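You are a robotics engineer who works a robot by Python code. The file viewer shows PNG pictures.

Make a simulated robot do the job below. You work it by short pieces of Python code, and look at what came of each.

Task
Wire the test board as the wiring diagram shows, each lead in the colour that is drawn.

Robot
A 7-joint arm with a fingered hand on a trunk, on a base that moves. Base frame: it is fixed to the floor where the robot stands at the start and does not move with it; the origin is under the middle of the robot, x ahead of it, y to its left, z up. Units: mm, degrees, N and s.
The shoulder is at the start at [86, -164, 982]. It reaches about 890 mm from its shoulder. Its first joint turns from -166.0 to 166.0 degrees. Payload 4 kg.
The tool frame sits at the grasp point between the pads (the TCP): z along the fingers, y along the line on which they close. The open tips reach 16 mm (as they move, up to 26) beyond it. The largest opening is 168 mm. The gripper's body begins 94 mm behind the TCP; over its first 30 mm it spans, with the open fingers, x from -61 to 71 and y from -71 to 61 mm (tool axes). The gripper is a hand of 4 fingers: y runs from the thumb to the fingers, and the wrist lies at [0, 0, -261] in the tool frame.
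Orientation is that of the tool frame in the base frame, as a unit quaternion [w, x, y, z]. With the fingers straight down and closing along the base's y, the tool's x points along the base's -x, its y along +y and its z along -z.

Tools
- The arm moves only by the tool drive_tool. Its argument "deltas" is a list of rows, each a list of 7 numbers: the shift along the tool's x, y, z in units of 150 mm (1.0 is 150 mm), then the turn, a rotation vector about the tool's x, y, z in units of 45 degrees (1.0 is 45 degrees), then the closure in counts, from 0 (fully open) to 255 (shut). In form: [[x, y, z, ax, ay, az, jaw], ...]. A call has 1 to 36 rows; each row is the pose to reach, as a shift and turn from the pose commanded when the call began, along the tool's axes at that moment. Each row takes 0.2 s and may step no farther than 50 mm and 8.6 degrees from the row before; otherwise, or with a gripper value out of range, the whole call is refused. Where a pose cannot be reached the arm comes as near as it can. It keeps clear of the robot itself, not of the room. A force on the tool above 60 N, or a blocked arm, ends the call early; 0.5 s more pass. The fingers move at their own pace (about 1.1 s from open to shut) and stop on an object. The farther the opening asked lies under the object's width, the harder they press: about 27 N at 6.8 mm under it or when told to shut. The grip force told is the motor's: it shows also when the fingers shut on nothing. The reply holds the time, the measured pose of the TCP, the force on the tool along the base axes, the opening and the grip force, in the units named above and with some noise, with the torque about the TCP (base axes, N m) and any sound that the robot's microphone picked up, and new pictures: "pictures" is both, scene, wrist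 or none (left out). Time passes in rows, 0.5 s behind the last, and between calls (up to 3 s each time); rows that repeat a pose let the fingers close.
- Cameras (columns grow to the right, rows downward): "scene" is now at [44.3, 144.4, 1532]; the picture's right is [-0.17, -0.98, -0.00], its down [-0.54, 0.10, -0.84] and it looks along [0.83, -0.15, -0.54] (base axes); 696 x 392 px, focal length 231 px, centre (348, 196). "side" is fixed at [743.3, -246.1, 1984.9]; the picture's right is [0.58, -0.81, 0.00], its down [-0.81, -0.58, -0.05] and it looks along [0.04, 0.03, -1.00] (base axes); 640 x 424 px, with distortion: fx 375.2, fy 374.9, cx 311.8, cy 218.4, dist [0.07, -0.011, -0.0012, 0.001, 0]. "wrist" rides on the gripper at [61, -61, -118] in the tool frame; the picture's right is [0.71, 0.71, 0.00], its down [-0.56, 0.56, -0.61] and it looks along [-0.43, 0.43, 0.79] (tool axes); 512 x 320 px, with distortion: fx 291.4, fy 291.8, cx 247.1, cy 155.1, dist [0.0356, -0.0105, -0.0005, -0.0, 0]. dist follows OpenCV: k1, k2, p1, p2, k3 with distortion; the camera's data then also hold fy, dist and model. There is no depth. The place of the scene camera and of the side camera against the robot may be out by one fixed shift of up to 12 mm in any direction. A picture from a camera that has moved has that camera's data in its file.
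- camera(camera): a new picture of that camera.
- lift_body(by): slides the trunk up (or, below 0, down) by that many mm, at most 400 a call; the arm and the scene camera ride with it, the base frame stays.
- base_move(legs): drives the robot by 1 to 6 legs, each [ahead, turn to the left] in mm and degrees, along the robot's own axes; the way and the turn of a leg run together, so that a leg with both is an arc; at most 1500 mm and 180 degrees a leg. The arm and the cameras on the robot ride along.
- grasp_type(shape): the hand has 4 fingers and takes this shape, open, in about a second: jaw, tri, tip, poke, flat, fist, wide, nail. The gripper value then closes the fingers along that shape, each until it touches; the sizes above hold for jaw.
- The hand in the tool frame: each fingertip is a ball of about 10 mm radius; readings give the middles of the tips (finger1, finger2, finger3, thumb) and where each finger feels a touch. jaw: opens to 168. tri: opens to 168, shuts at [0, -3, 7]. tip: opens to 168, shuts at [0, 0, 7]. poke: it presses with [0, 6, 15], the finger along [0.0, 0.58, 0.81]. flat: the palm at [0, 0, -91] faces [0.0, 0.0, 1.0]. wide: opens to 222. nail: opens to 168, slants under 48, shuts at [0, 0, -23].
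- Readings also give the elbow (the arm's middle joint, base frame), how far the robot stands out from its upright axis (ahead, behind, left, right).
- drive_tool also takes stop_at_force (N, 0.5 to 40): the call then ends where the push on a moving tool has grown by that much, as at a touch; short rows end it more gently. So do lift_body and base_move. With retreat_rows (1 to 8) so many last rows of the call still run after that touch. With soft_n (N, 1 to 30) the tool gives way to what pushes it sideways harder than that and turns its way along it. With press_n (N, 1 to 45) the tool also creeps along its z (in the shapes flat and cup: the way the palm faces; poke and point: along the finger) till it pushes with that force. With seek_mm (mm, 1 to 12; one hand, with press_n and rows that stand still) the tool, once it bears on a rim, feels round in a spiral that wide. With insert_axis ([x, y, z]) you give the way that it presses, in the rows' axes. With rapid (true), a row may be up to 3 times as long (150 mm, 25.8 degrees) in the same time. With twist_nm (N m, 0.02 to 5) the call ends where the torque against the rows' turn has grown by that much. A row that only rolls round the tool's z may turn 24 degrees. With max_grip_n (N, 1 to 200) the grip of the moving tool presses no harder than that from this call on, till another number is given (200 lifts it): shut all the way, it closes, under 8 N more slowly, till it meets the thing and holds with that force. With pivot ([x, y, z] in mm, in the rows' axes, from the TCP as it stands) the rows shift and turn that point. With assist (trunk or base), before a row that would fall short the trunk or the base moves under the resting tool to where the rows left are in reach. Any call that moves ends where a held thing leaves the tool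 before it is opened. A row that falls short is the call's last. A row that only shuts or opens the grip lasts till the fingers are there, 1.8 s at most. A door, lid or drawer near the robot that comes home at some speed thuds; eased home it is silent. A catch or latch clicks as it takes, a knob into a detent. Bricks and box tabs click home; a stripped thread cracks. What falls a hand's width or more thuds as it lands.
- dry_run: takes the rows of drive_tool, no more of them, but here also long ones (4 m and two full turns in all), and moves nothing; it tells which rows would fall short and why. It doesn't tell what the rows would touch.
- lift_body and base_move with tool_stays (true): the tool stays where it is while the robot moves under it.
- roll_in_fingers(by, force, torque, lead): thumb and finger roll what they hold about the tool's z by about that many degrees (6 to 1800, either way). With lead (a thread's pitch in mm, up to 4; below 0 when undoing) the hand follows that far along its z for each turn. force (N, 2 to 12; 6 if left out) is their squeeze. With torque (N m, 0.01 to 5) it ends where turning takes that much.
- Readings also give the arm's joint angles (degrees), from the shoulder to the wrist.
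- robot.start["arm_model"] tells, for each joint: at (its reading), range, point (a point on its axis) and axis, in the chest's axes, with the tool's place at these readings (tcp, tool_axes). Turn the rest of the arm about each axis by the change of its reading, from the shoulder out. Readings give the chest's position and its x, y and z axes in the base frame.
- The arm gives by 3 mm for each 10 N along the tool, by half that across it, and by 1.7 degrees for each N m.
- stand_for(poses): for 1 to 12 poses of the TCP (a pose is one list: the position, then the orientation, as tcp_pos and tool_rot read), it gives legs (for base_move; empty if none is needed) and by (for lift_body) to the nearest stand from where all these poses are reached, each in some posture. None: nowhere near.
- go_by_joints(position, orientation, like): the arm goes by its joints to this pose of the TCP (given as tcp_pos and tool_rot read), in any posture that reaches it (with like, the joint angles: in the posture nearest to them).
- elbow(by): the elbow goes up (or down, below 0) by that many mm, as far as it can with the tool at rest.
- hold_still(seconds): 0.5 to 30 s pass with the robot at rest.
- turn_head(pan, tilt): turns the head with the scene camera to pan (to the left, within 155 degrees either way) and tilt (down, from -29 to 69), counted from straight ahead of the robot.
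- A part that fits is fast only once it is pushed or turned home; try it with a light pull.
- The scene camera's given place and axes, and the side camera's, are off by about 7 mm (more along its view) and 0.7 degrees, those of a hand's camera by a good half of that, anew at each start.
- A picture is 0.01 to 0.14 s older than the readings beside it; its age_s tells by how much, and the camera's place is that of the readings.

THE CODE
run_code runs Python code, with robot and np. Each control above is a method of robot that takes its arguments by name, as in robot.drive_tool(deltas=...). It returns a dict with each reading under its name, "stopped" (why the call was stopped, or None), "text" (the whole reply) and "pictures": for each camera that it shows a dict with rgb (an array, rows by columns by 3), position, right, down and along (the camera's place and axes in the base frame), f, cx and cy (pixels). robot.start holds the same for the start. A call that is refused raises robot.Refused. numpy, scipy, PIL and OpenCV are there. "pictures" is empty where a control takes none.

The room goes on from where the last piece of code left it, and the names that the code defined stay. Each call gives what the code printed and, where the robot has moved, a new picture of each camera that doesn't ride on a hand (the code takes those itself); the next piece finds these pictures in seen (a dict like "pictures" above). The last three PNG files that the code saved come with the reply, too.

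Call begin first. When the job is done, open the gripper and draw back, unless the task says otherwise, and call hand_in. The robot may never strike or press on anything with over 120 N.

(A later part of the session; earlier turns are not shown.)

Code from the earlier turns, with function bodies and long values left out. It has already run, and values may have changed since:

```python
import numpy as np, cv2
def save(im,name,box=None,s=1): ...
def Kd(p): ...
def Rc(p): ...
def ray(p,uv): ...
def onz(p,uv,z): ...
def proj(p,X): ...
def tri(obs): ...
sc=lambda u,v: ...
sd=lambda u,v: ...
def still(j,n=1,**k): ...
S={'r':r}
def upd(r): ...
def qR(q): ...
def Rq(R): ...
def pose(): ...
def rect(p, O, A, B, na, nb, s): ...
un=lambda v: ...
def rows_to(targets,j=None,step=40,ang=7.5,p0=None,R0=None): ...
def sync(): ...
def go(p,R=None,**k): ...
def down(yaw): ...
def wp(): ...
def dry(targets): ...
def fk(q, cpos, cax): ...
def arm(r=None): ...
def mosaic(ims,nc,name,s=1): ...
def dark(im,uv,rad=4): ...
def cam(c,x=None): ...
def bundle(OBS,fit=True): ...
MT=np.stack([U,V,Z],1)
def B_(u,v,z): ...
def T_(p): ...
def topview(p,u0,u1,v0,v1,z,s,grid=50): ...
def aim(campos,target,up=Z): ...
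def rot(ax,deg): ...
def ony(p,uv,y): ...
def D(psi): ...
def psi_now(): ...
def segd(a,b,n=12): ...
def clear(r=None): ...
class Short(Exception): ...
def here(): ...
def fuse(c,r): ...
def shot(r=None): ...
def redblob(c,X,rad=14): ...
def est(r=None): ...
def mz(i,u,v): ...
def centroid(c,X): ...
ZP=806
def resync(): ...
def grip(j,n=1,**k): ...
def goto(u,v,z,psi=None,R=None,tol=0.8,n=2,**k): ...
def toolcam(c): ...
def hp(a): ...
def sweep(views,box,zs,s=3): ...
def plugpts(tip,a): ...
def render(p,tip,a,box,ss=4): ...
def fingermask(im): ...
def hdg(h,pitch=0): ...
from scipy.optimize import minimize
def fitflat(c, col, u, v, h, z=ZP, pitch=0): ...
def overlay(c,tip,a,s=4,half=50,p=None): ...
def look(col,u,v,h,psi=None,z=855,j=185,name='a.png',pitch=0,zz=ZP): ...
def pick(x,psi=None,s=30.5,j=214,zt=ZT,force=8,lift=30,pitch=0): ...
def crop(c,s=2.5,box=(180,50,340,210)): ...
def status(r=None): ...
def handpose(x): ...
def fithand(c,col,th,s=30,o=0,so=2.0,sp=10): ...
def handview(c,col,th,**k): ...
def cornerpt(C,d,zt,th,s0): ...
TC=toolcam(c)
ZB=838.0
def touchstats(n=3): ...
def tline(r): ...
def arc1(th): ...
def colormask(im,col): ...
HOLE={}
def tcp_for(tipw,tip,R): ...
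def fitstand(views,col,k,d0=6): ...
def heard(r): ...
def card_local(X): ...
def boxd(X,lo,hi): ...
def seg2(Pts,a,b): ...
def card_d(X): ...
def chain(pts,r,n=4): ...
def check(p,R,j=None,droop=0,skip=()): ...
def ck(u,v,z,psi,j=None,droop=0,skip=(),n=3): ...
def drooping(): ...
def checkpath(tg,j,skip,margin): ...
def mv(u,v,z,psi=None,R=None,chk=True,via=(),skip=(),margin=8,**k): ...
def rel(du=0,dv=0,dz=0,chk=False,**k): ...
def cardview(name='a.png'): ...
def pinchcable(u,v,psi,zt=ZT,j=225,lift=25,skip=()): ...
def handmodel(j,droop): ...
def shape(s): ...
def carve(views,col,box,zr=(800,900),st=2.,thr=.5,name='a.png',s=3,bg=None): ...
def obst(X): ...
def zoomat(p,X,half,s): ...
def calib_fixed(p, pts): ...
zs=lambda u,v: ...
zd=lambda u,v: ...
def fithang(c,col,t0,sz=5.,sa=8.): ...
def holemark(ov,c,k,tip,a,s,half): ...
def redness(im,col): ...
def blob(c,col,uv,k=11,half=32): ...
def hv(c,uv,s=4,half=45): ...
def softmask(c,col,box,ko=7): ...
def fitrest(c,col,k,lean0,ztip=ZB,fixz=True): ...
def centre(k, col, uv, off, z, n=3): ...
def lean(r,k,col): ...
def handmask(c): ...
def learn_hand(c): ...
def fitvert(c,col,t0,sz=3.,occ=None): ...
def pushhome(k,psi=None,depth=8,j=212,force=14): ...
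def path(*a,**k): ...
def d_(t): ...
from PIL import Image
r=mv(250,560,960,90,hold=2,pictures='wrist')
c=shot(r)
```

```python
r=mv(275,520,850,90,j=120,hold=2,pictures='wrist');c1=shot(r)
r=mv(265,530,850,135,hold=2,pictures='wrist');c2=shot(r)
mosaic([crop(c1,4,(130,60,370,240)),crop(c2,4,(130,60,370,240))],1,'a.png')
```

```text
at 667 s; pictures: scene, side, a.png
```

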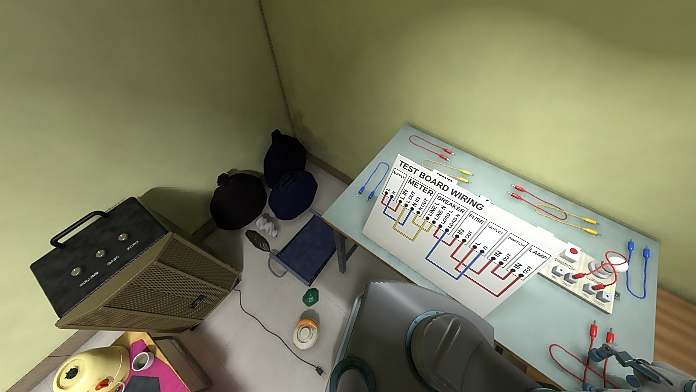

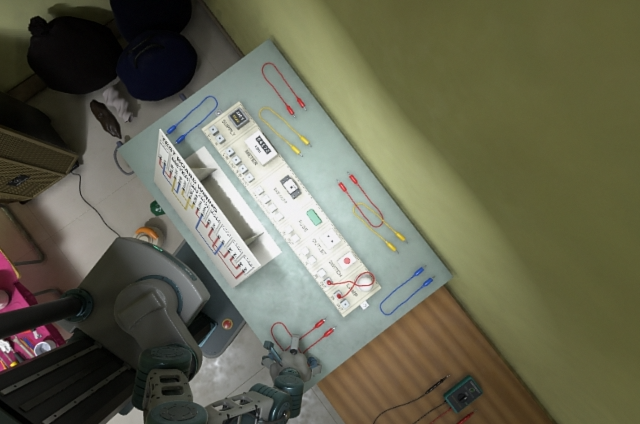

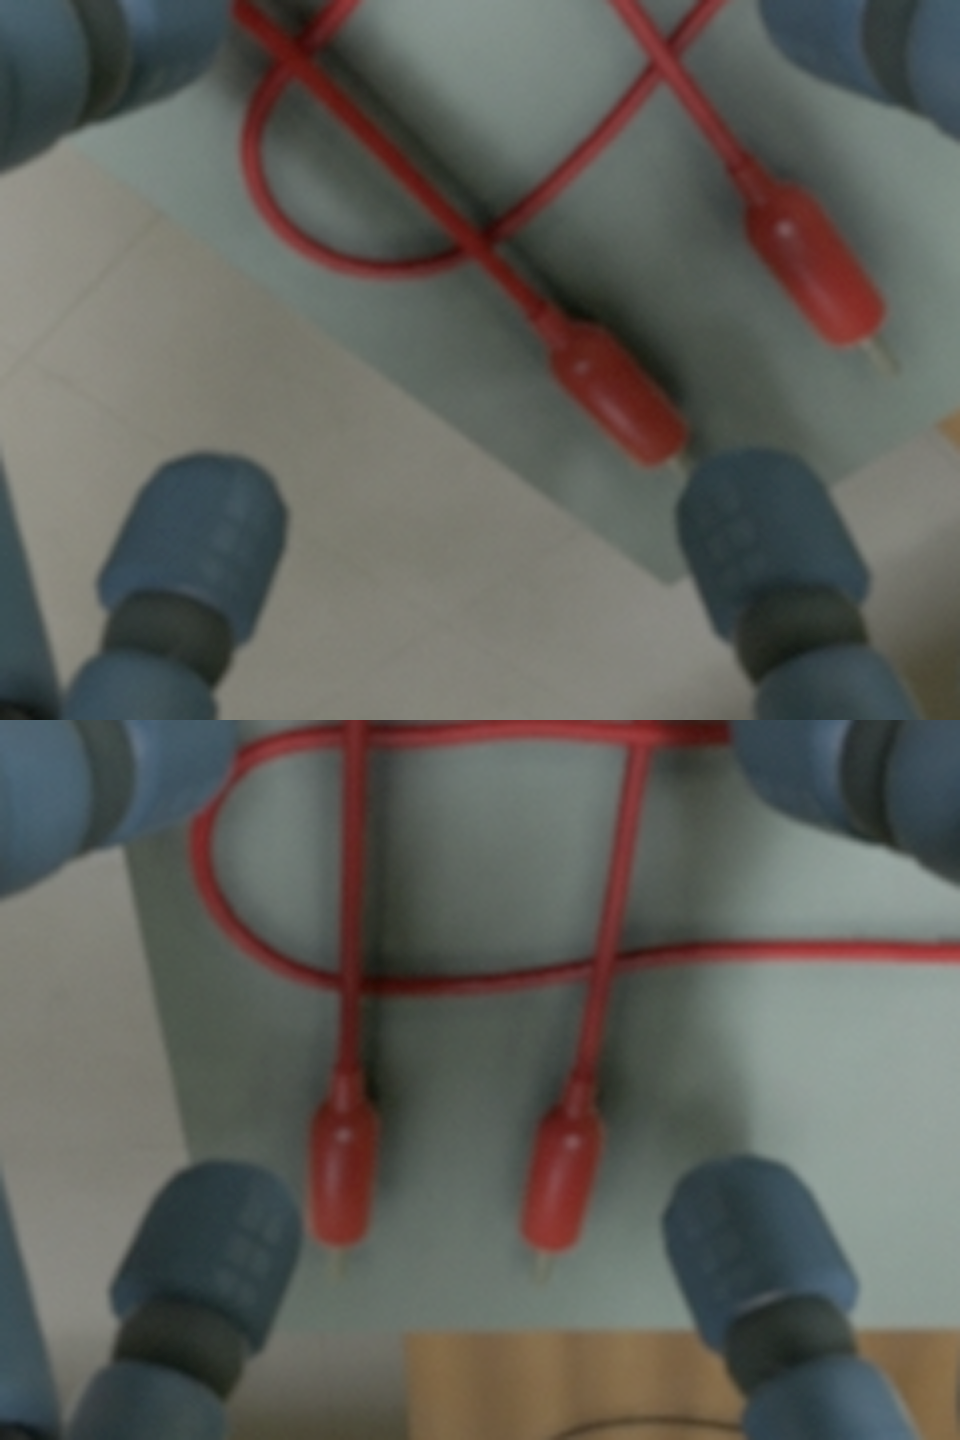

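```python
from scipy.ndimage import map_coordinates
def fitcable(c,col,J,h,zc=803.5,L=(6,34),span=70):
    M=cv2.GaussianBlur(colormask(c['rgb'],col),(0,0),1.5);ss=np.linspace(*L,15);best=(-1,)
    for hh in np.arange(h-span,h+span,2.):
        a=np.array([np.cos(np.radians(hh)),np.sin(np.radians(hh))]);n=np.array([-a[1],a[0]])
        for o in np.arange(-3,3.1,.5):
            P=J[:2]+n*o-ss[:,None]*a;uv=proj(c,np.c_[P,np.full(len(P),zc)]@MT.T)
            s=map_coordinates(M,[uv[:,1],uv[:,0]],order=1).mean()-.004*abs(o)
            if s>best[0]:best=(s,hh,J[:2]+n*o)
    return best
def survey(col,u,v,h,psi=None,z=860,j=150,back=45,zz=ZP,name='a.png',move=True,pitch=0):
    # u,v: rough body middle; h: heading of the pin
    if psi is None: psi=h-45
    if move:
        a=T_(hdg(h));r=mv(u-back*a[0],v-back*a[1],z,psi,j=j,hold=2,step=25,pictures='wrist');c=shot(r)
    else: c=shot()
    S['c']=c
    x,q=fitflat(c,col,u,v,h,zz,pitch);a=T_(hdg(x[2],pitch));J=np.array([x[0],x[1],zz])-29*a
    s,hc,J2=fitcable(c,col,J,x[2],zc=J[2]-2.5)
    print('plug',x,'q',round(q,2),'joint',J,'cable heading',hc,'through',J2,'q',round(s,2))
    u0,v1=J[0]-65,J[1]+65;tv=topview(c,u0,u0+130,v1-130,v1,J[2]-1.5,4,50);tf=lambda p:(int((p[0]-u0)*4),int((v1-p[1])*4))
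    ac=T_(hdg(hc))[:2];cv2.circle(tv,tf(J),3,(0,255,255),1);cv2.line(tv,tf(J2-8*ac),tf(J2-34*ac),(0,255,0),1)
    Image.fromarray(np.hstack([overlay(c,B_(x[0],x[1],zz)+30*B_(*a),B_(*a),5.2),tv])).save(name)
    return x,J2,hc
mv(250,570,880,90,j=150)
X,J,hc=survey('red',241,653,90)
```

```text
plug [240.  647.9  92.6] q 0.97 joint [241.3 619.  806. ] cable heading 90.61349476292506 through [241.3 619. ] q 0.96
at 671 s; pictures: scene, side, a.png
```

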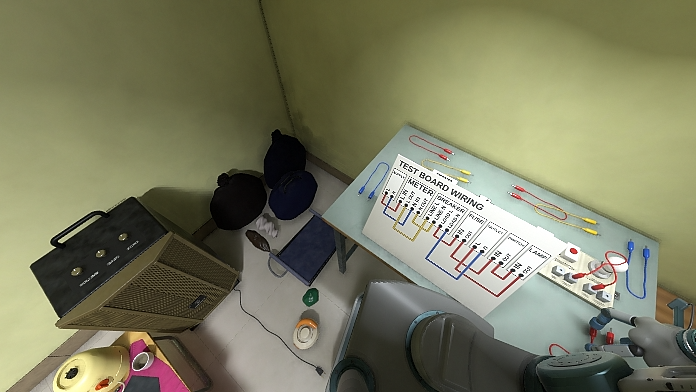

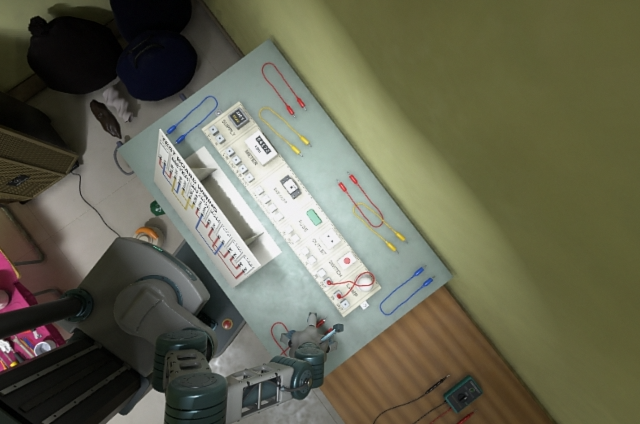

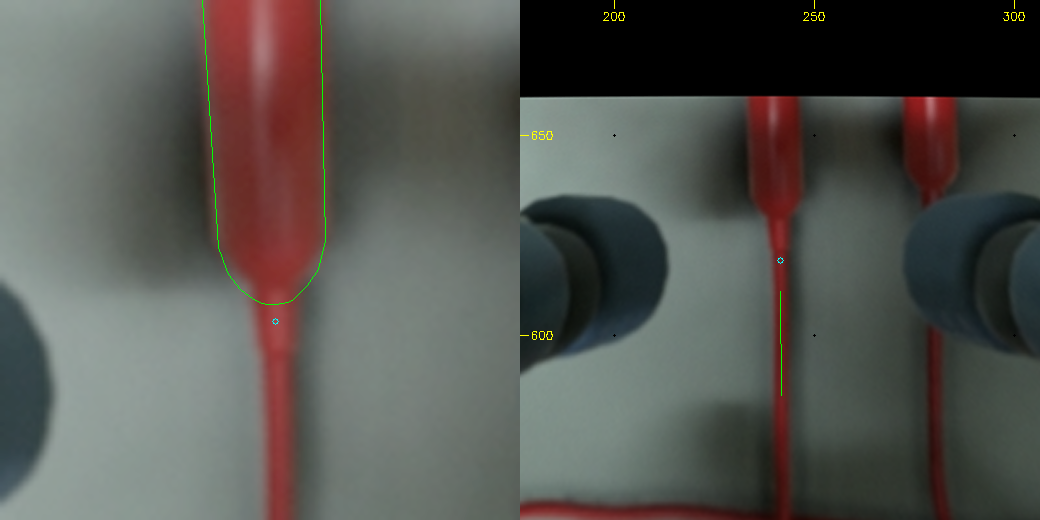

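```python
c=pinchcable(241.4,598,45.6,j=215,lift=25)
ims=[crop(c,3,(150,0,350,200))]
r=rel(dz=25,step=8,hold=2,pictures='wrist');c=shot(r);ims.append(crop(c,3,(150,0,350,200)));status()
mosaic(ims,2,'a.png')
```

```text
!! err 5.2 0.5 at [242.3 598.2 840.7] F [ 0.7  0.6 -1. ]
at [242.3 598.2 840.7] gap 0.1 grip 27.1 F [ 0.7  0.6 -1. ] tips [[10, 0, 10], [0, 9, 8], [-9, 0, 7], [0, -9, 8]] touch None 
at [243.8 597.3 867.4] gap 0.1 grip 27.1 F [-0.1 -0.3 -0. ] tips [[10, 0, 10], [0, 9, 8], [-9, 0, 7], [0, -9, 8]] touch None
at 679 s; pictures: scene, side, a.png
```

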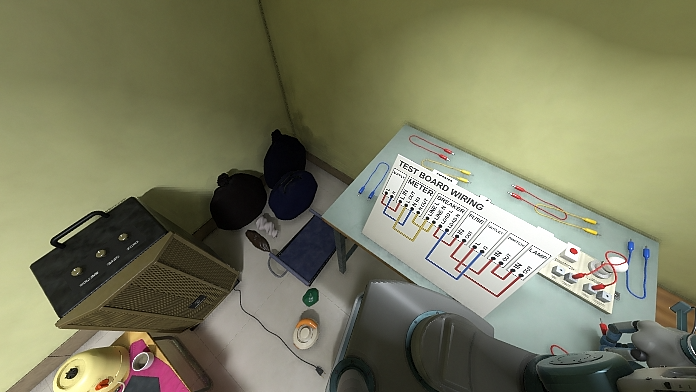

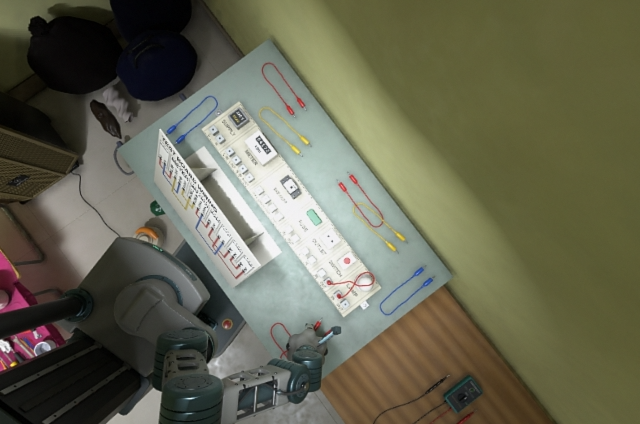

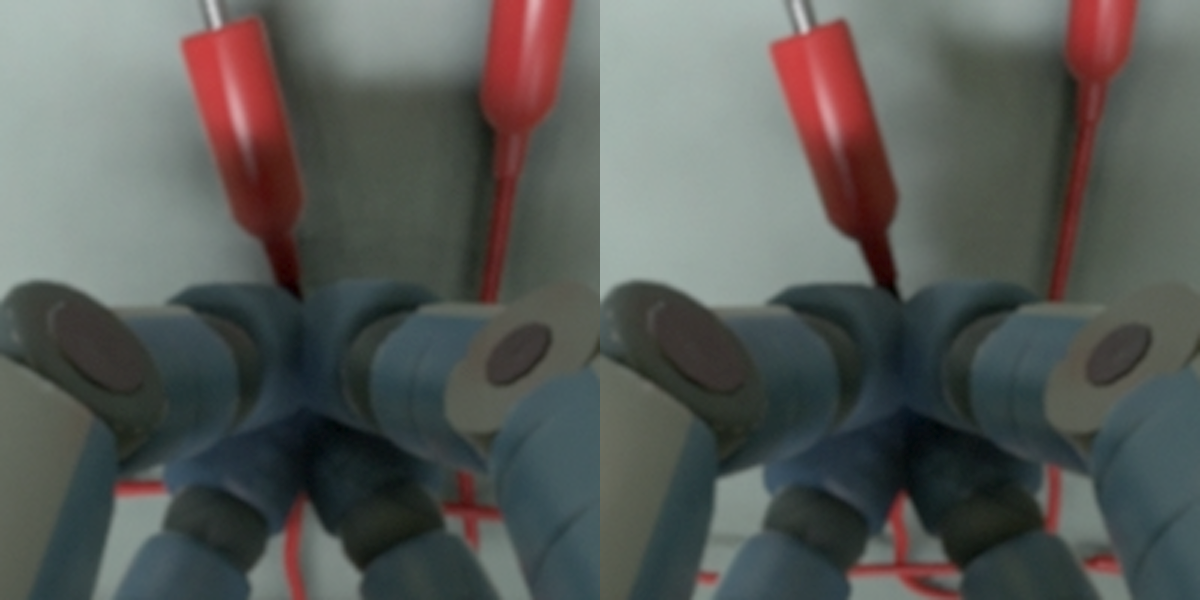

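```python
def fitfree(c,col,J0,h0,p0,sj=4.,occ=None):
    # pose in the tool frame from the tail (joint) point J0, heading h0 (deg, tool xy) and droop p0 (deg)
    def ax_(x): h,p=np.radians(x[3]),np.radians(x[4]);return np.array([np.cos(h)*np.cos(p),np.sin(h)*np.cos(p),np.sin(p)])
    x0=np.r_[J0,h0,p0].astype(float)
    uv=proj(TC,x0[:3]+27*ax_(x0))[0].astype(int);box=(max(0,uv[0]-50),max(0,uv[1]-60),min(512,uv[0]+50),min(320,max(uv[1],0)+60))
    M=colormask(c['rgb'],col)[box[1]:box[3],box[0]:box[2]];Wt=1-(occ[box[1]:box[3],box[0]:box[2]] if occ is not None else 0*M)
    def f(x):
        a=ax_(x);m=render(TC,x[:3]+59*a,a,box);return ((M-m)**2*Wt).sum()/10+((x[:3]-x0[:3])**2).sum()/sj**2*.5
    best=None
    for d in ([0,0,0,0,0],[0,0,0,15,15],[0,0,0,-15,15],[0,0,0,0,-15]):
        s=x0+d;r=minimize(f,s,method='Nelder-Mead',options=dict(initial_simplex=s+np.vstack([np.zeros(5),np.diag([3,3,3,8,8])]),xatol=.15,fatol=.02))
        if best is None or r.fun<best.fun:best=r
    a=ax_(best.x);tip=best.x[:3]+59*a;print('tail',best.x[:3],'heading',best.x[3].round(),'droop',best.x[4].round(),'tip',tip,'cost',round(best.fun,1))
    return tip,a
r=upd(robot.hold_still(seconds=2));c=shot();tip,a=fitfree(c,'red',[15,-15,12],-60,20)
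side=robot.camera(camera='side')['pictures']['side'];scene=robot.camera(camera='scene')['pictures']['scene']
Image.fromarray(np.hstack([overlay(c,tip,a,4,60,p=TC),zoomat(scene,(240,640,850),40,6)[0],zoomat(side,(240,640,850),40,6)[0]])).save('a.png')
```

```text
tail [ 11.2 -15.   14.4] heading -64.0 droop 10.0 tip [ 36.8 -67.2  24.5] cost 4.5
at 681 s; pictures: scene, side, a.png
```

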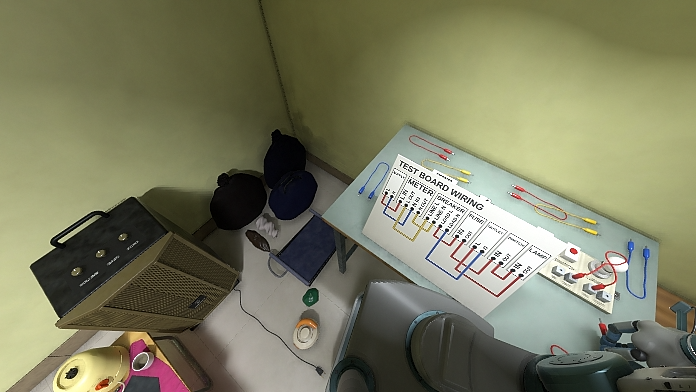

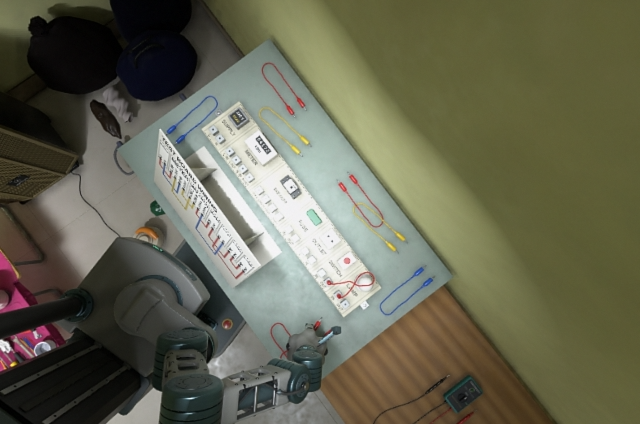

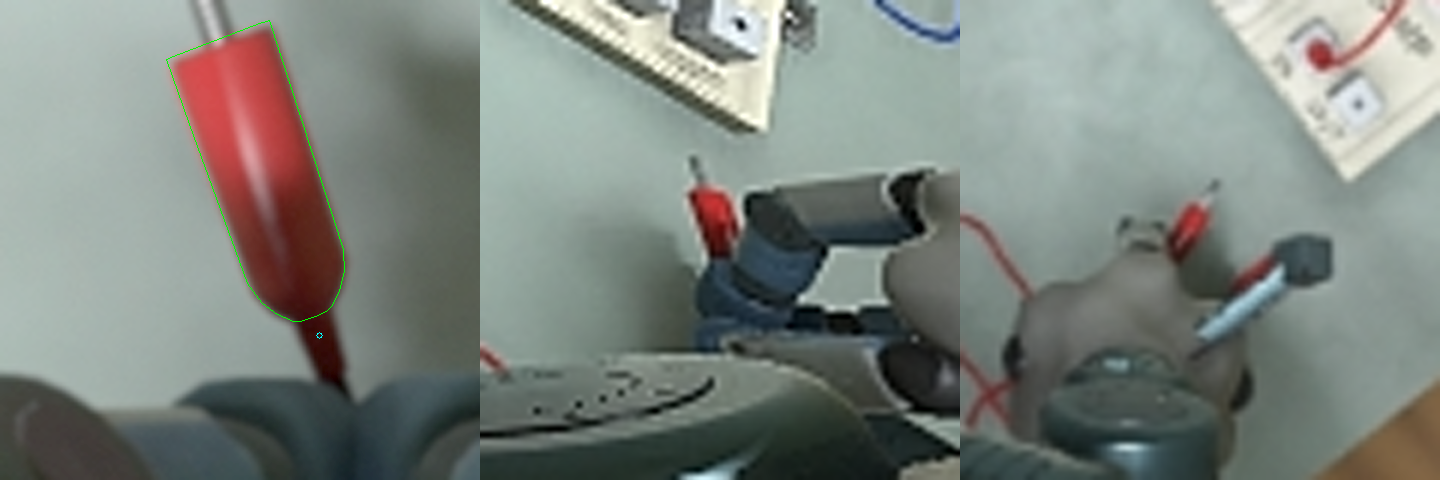

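```python
r=mv(*(here()[:2]),828,chk=False,step=8);r=mv(*(here()[:2]),819,chk=False,step=3,stop_at_force=2.5)
grip(215,3);resync()
r=rel(dz=20,step=10);resync()
X,J,hc=survey('red',238,648,100,psi=45,back=12,z=865)
```

```text
plug [231.6 643.9 105.5] q 0.96 joint [239.4 615.9 806. ] cable heading 91.4885702865248 through [240.4 616. ] q 0.94
at 687 s; pictures: scene, side, a.png
```

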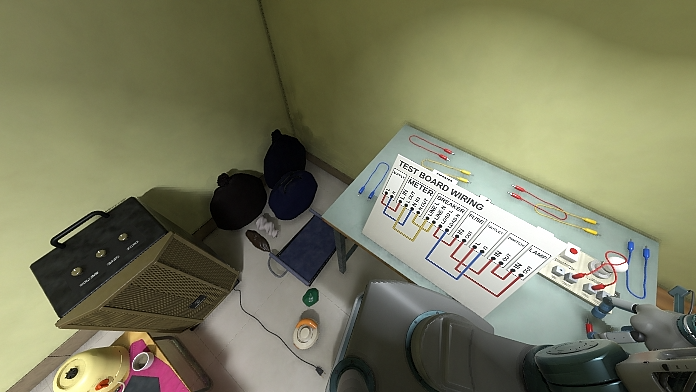

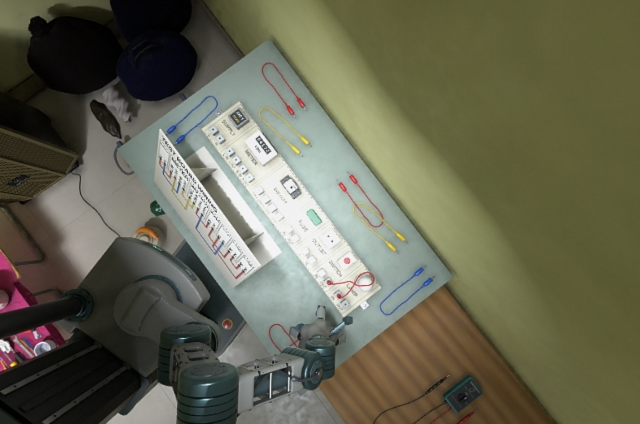

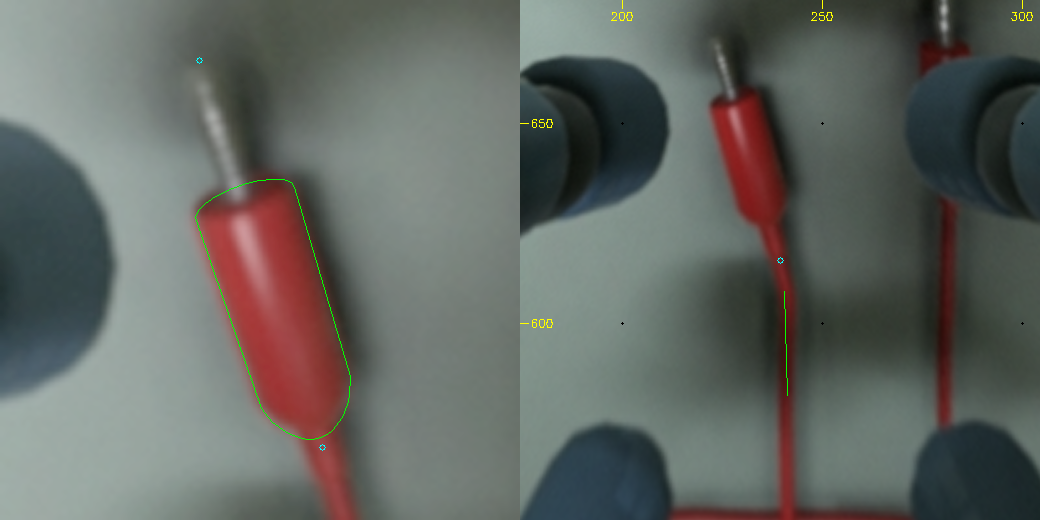

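```python
c=pinchcable(241.3,586,44,j=215,lift=25)
ims=[crop(c,3,(150,0,350,200))]
r=rel(dz=25,step=8,hold=2,pictures='wrist');c=shot(r);ims.append(crop(c,3,(150,0,350,200)));status()
mosaic(ims,2,'a.png')
```

```text
at [241.2 586.1 842.5] gap 0.0 grip 26.6 F [ 0.  -0.1 -0.5] tips [[9, 0, 10], [-1, 9, 10], [-9, 0, 9], [0, -9, 9]] touch None 
at [239.7 586.3 867.1] gap 0.0 grip 27.2 F [ 0.3 -0.2 -0.1] tips [[9, 0, 10], [-1, 9, 10], [-9, 0, 9], [0, -9, 9]] touch None
at 695 s; pictures: scene, side, a.png
```

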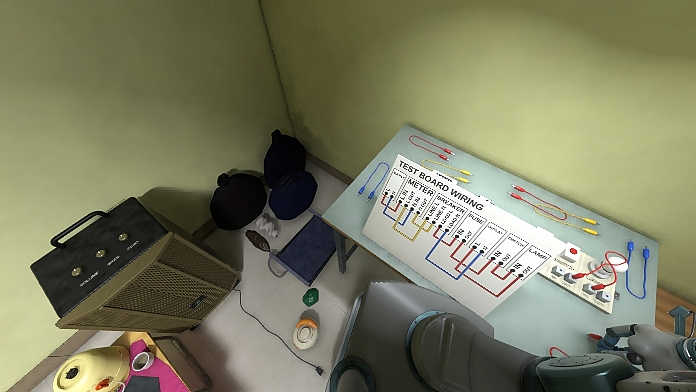

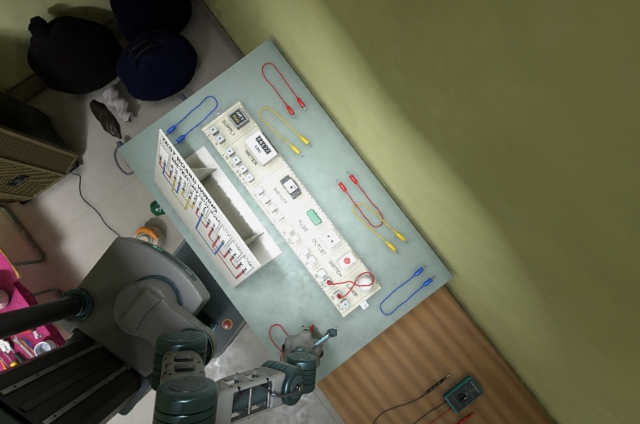

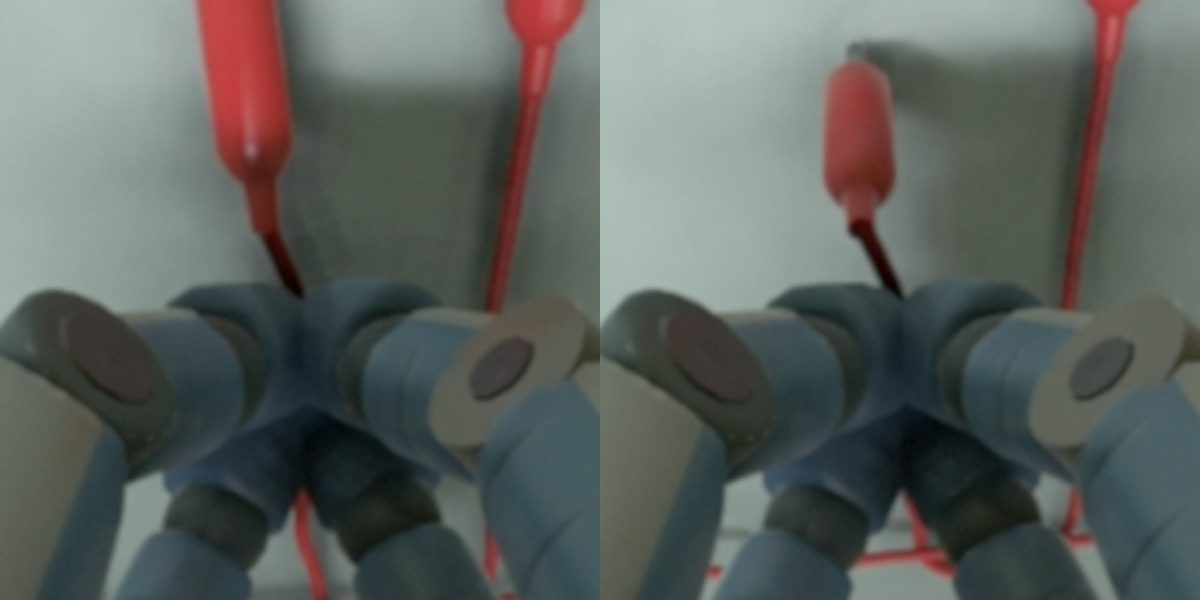

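```python
r=rel(dz=22,dv=12,step=6,hold=3,pictures='wrist');c=shot(r);ims=[crop(c,3,(150,0,350,200))];status()
r=upd(robot.hold_still(seconds=1.5));c=shot();ims.append(crop(c,3,(150,0,350,200)))
mosaic(ims,2,'a.png')
tip,g=fitvert(c,'red',[17,-24,74])
Image.fromarray(overlay(c,tip,g,5,50,p=TC)).save('b.png')
```

```text
at [240.3 596.6 888.4] gap 0.0 grip 27.6 F [-0.1 -0.2 -0.1] tips [[9, 0, 10], [-1, 9, 10], [-9, 0, 9], [0, -9, 9]] touch None 
tip [ 14.2 -25.8  75.6] world [232.8 625.7 812.8]
at 698 s; pictures: scene, side, a.png, b.png
```

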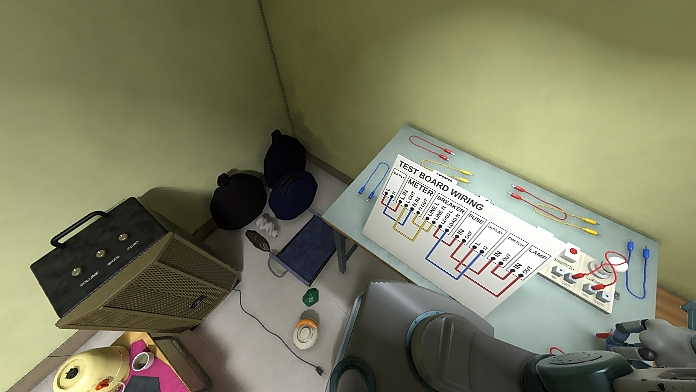

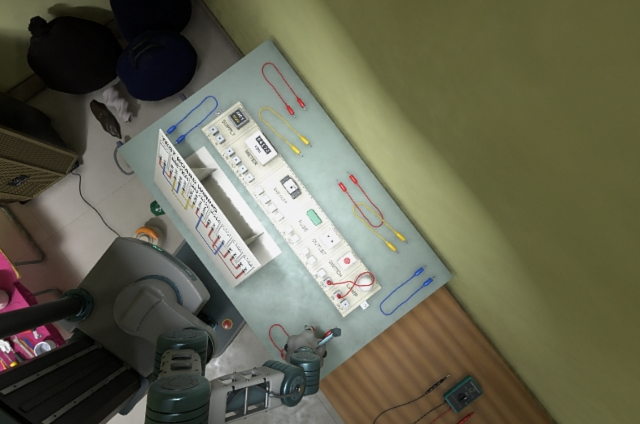

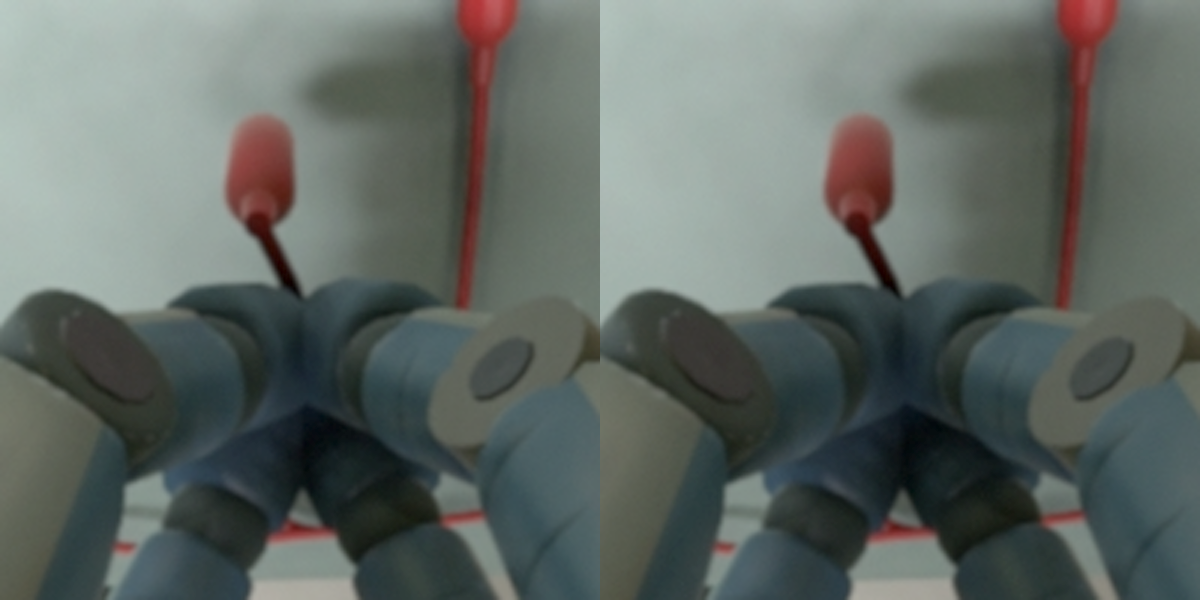

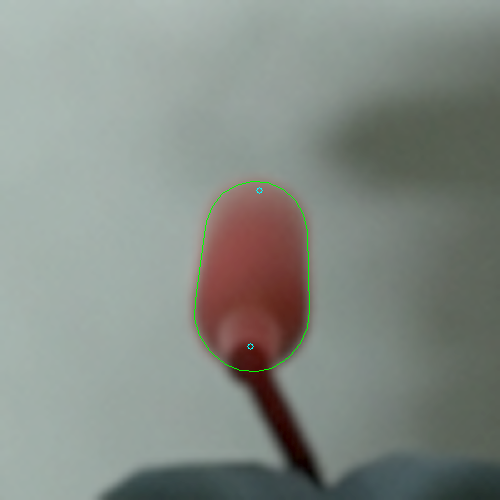

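```python
def hover(k,col,tip,dz=5,n=3,psi=None,occ=None,tol=.7,sz=3.,name='a.png'):
    R=S['cR'] if psi is None else D(psi);h=HOLE[k];ims=[]
    t=tcp_for(h+[0,0,dz],tip,R)
    for i in range(n):
        r=mv(*t,R=R,step=5,hold=4,pictures='wrist',chk=(i==0));c=shot(r)
        tip,g=fitvert(c,col,tip,sz,occ);w=T_(c['tp']+c['tR']@tip)
        # hole seen in the same picture: correct by a neighbour hole if one is free
        e=h+[0,0,dz]-w;ims.append(holemark(overlay(c,tip,g,4,60,p=TC),c,k,tip,g,4,60))
        print('   err',e)
        if np.hypot(*e[:2])<tol and abs(e[2])<2.5: break
        t=here()+e*[1,1,.7]
    mosaic(ims,len(ims),name);S['c']=c
    return tip
r=rel(dz=45,dv=20,step=8)
t=tcp_for(HOLE[18]+[0,0,22],tip,D(45));print(t,ck(*t,45))
r=mv(*t,45,step=10,hold=3,pictures='wrist');c=shot(r)
tip,g=fitvert(c,'red',tip)
Image.fromarray(np.hstack([holemark(overlay(c,tip,g,4,60,p=TC),c,18,tip,g,4,60),cv2.resize(c['rgb'],(768,480))])).save('a.png')
```

```text
[242.5 720.7 935.6] [(49.0, 'thumbtip', 'plug17'), (81.2, 'thumbtip', 'blocks'), (84.7, 'thumb', 'lamp')]
tip [ 13.4 -24.9  77.1] world [232.7 747.2 859.2]
at 703 s; pictures: scene, side, a.png
```

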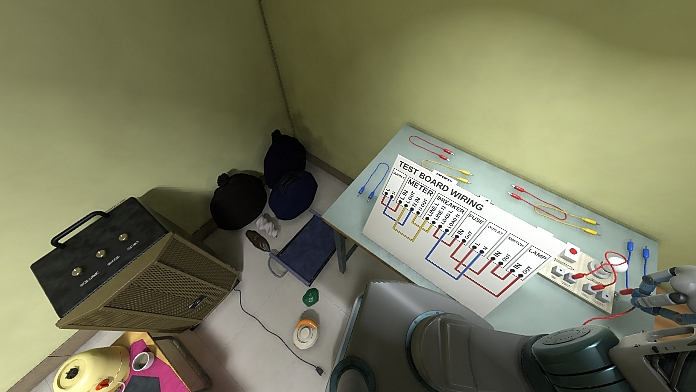

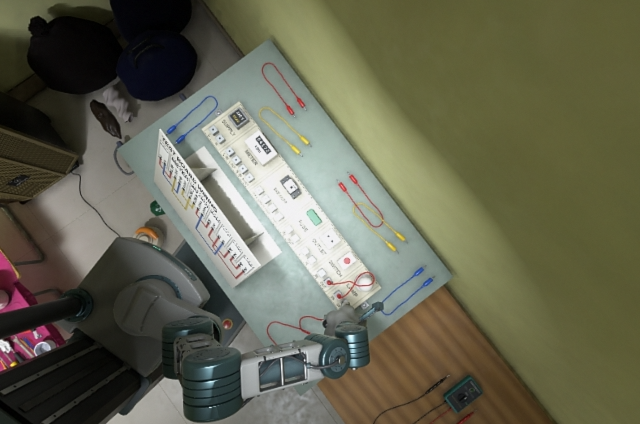

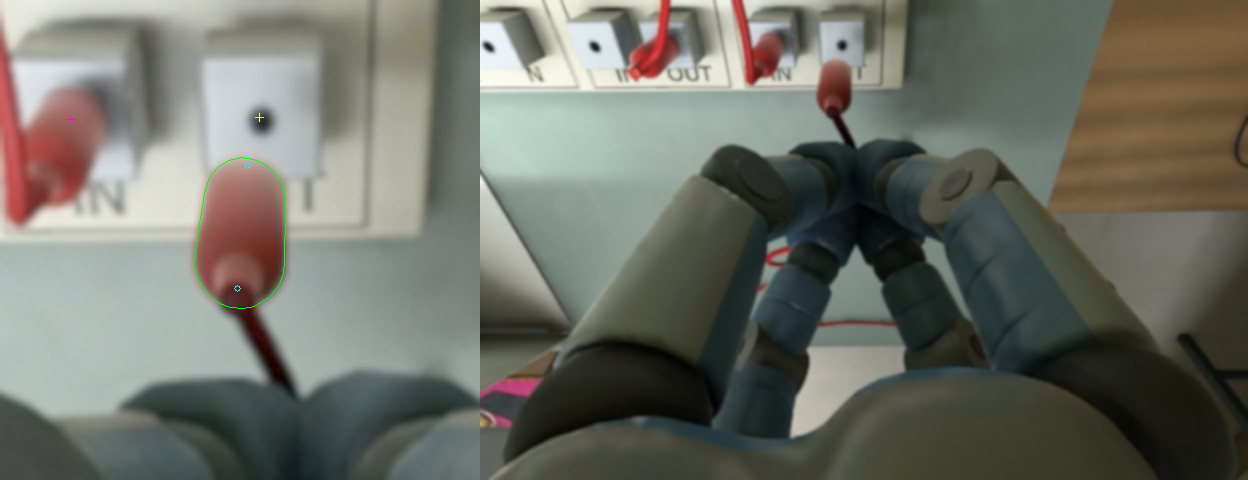

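```python
def relerr(c,k,tip):
    hu=dark(c['rgb'],proj(c,B_(*HOLE[k]))[0]);hw=T_(onz(c,hu,ZB-.5));w=T_(c['tp']+c['tR']@tip)
    print('hole seen',hw,'tip',w);return np.r_[hw[:2]-w[:2],ZB-w[2]]
e=relerr(c,18,tip);ims=[]
r=rel(e[0],e[1],e[2]+13,step=4,hold=4,pictures='wrist');c=shot(r);tip,g=fitvert(c,'red',tip);e=relerr(c,18,tip);print(e)
ims.append(holemark(overlay(c,tip,g,3,60,p=TC),c,18,tip,g,3,60))
r=rel(e[0],e[1],e[2]+4,step=3,hold=4,pictures='wrist');c=shot(r);t2,g=fitvert(c,'red',tip)
ims.append(holemark(overlay(c,tip,g,3,60,p=TC),c,18,tip,g,3,60))
for i in range(2):
    r=rel(dz=-5,step=2,hold=2,pictures='wrist');c=shot(r);print(est(),T_(r['mean force']));t2,g=fitvert(c,'red',tip)
    ims.append(holemark(overlay(c,tip,g,3,60,p=TC),c,18,tip,g,3,60))
mosaic(ims,4,'a.png')
```

```text
hole seen [234.8 748.3 837.5] tip [232.7 747.2 859.2]
tip [ 13.7 -25.3  77.9] world [235.9 749.3 849.2]
hole seen [235.6 749.1 837.5] tip [235.9 749.3 849.2]
[ -0.4  -0.2 -11.2]
tip [ 13.8 -25.2  78.2] world [234.4 748.8 840.9]
[243.7 720.9 914.2] [-0.5 -0.3 -0.1]
tip [ 13.9 -25.3  78. ] world [235.  748.9 836.9]
[243.7 721.5 908.7] [ 0.1 -0.  -0. ]
tip [ 14.2 -25.3  77.5] world [235.4 749.6 831.9]
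at 708 s; pictures: scene, side, a.png
```

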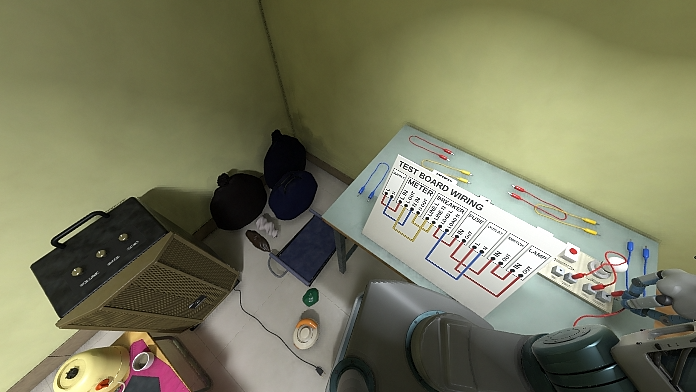

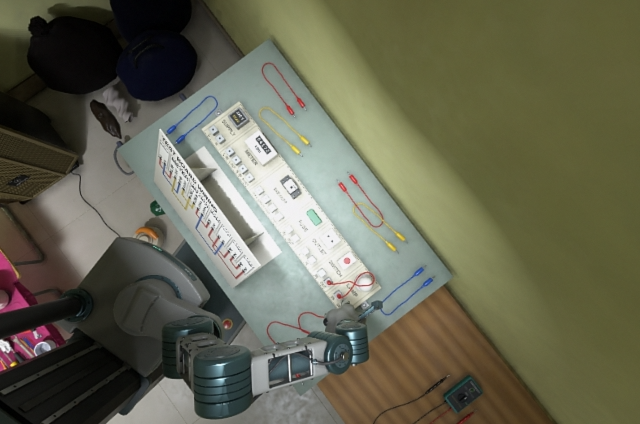

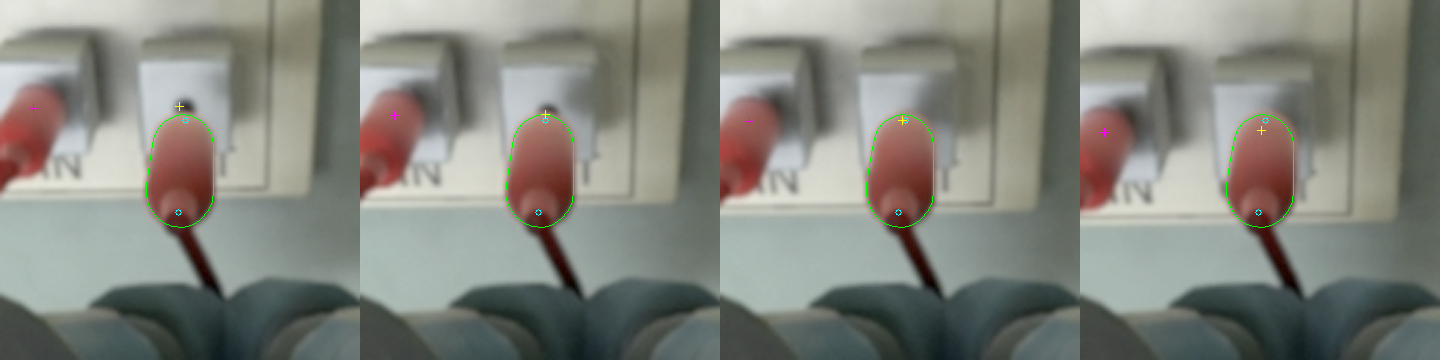

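```python
def standview(c,col,k,d0=5,s=3,half=60):
    x,t,a=fitstand([c],col,k,d0)
    return x,overlay(c,t,a,s,half)
ims=[]
for i in range(4):
    r=rel(dz=-4,step=2,hold=2,pictures='wrist');c=shot(r);print(est(),T_(r['mean force']))
    ims.append(holemark(overlay(c,tip,g,3,60,p=TC),c,18,tip,g,3,60))
mosaic(ims,4,'a.png')
```

```text
[244.5 721.8 904. ] [ 0.   0.5 -0.5]
[242.8 720.4 900.5] [ 0.2  0.2 -0.2]
[243.5 721.3 897.1] [ 0.1 -0.1  0.1]
[245.4 721.9 893.1] [-0.   0.4  0.5]
at 712 s; pictures: scene, side, a.png
```

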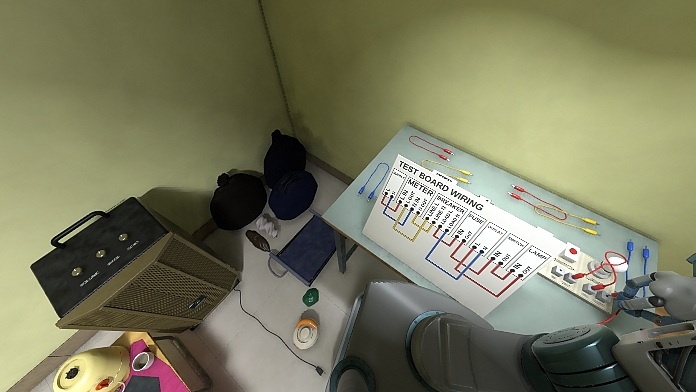

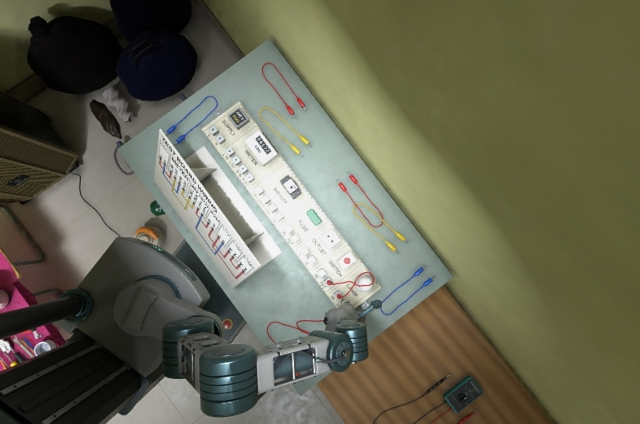

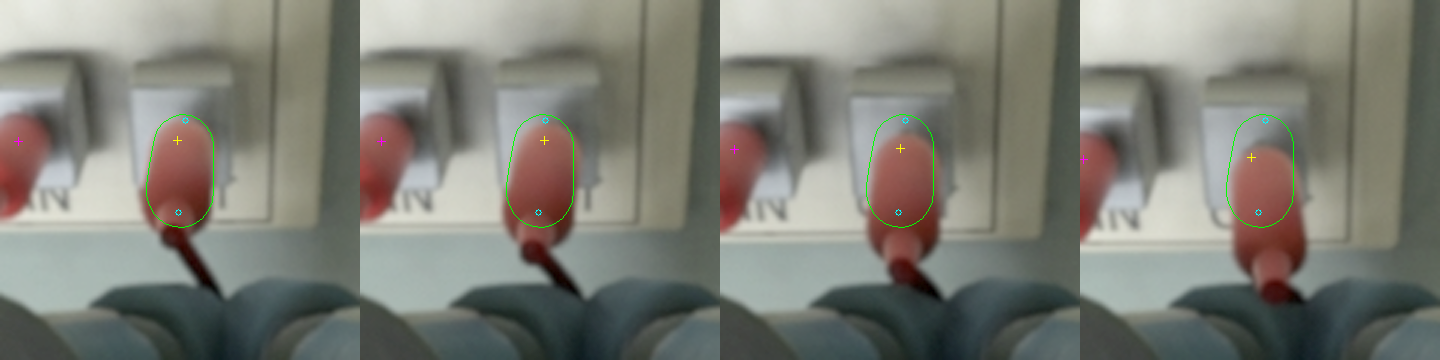

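```python
c=shot();x,ov=standview(c,'red',18,4,5,50)
scene=robot.camera(camera='scene')['pictures']['scene']
Image.fromarray(np.hstack([ov,cv2.resize(zoomat(scene,(234,749,860),25,10)[0],(500,500))])).save('a.png')
```

```text
socket 18 lean at top u,v; depth; shift [ 6.  -3.5  5.5  0.7  0.2]
at 712 s; pictures: a.png
```

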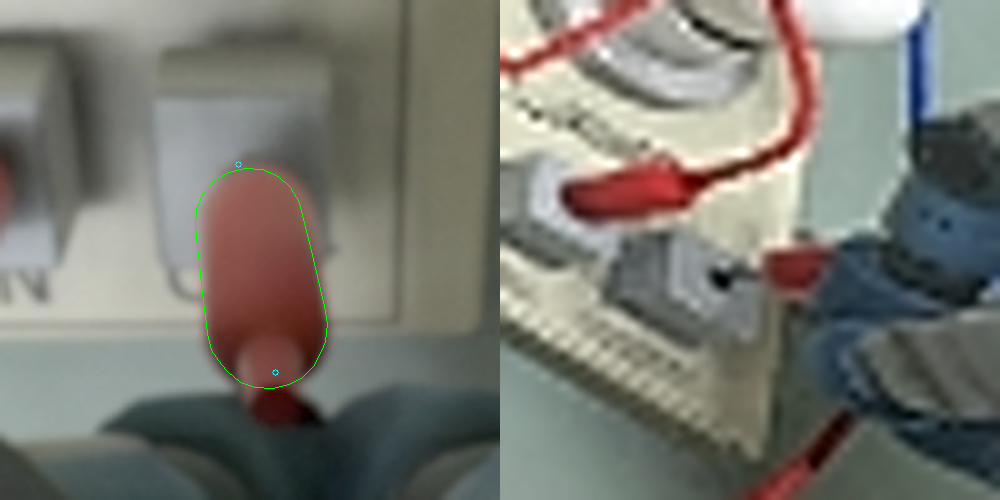

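```python
def twoview(c,k,s=3,half=55):
    sc_=robot.camera(camera='scene')['pictures']['scene'];uv=proj(c,B_(*(HOLE[k]+[0,0,25])))[0]
    a=hv(c,uv,s,half);b=cv2.resize(zoomat(sc_,HOLE[k]+[0,0,15],20,10)[0],(a.shape[1],a.shape[1]))
    return np.vstack([a,b])
ims=[]
r=rel(du=-5,dv=1,step=2,hold=2,pictures='wrist');c=shot(r);print(est(),T_(r['mean force']));ims.append(twoview(c,18))
for i in range(3):
    r=rel(dz=-3,step=1.5,hold=3,pictures='wrist');c=shot(r);print(est(),T_(r['mean force']),r.get('touch'));ims.append(twoview(c,18))
mosaic(ims,4,'a.png')
```

```text
[239.8 721.3 893. ] [ 0.1 -0.   0.3]
[238.8 721.8 889.9] [-0.1 -0.1  0.7] None
[238.1 721.7 887.5] [ 0.2 -0.4  0.9] None
[238.7 721.9 885.4] [ 0.  -1.1  4.2] None
at 716 s; pictures: scene, side, a.png
```

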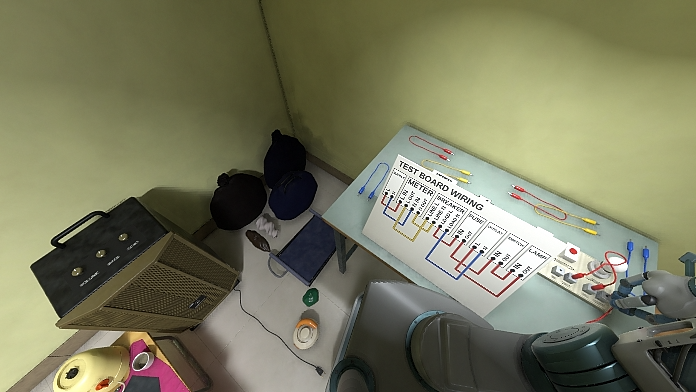

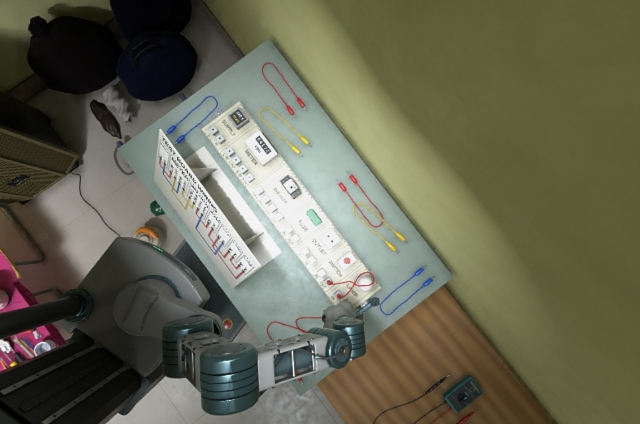

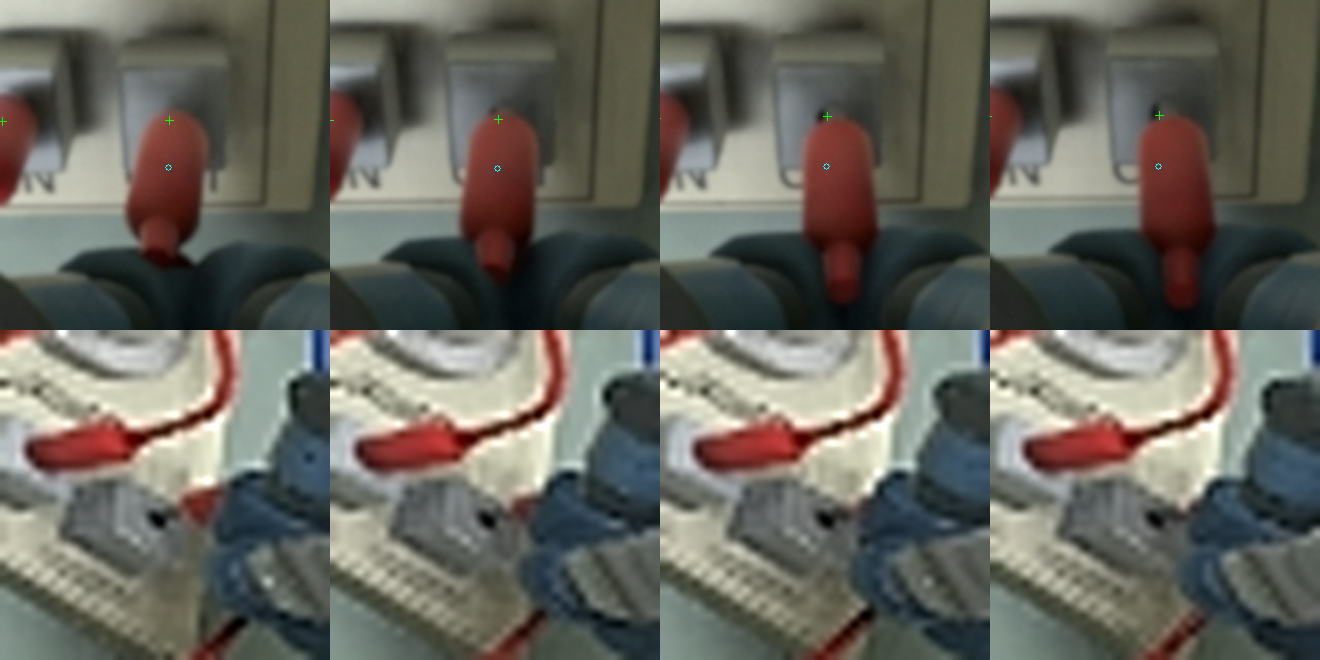

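```python
ims=[]
for du,dv,dz in [(-1,3,0),(0,3,0),(0,0,-2),(0,0,-2)]:
    r=rel(du,dv,dz,step=1.5,hold=3,pictures='wrist');c=shot(r);print(est(),T_(r['mean force']),r.get('touch'),heard(r));ims.append(twoview(c,18));x,_,_=fitstand([c],'red',18,5)
mosaic(ims,4,'a.png')
```

```text
[238.3 724.7 885.8] [ 0.2 -1.7  6.1] None []
socket 18 lean at top u,v; depth; shift [  3.1 -11.3   9.4   0.9   0.2]
[237.  728.6 886.8] [-0.2 -1.   4.6] None []
socket 18 lean at top u,v; depth; shift [ 2.3 -6.5 10.   0.7  0.1]
[238.3 728.5 885.5] [ 0.1 -1.   6.4] None []
socket 18 lean at top u,v; depth; shift [ 3.6 -6.8 10.1  0.9  0.1]
[237.2 727.7 884.7] [-0.4 -1.7  8.9] None []
socket 18 lean at top u,v; depth; shift [ 3.  -8.8 11.2  0.8  0. ]
at 721 s; pictures: scene, side, a.png
```

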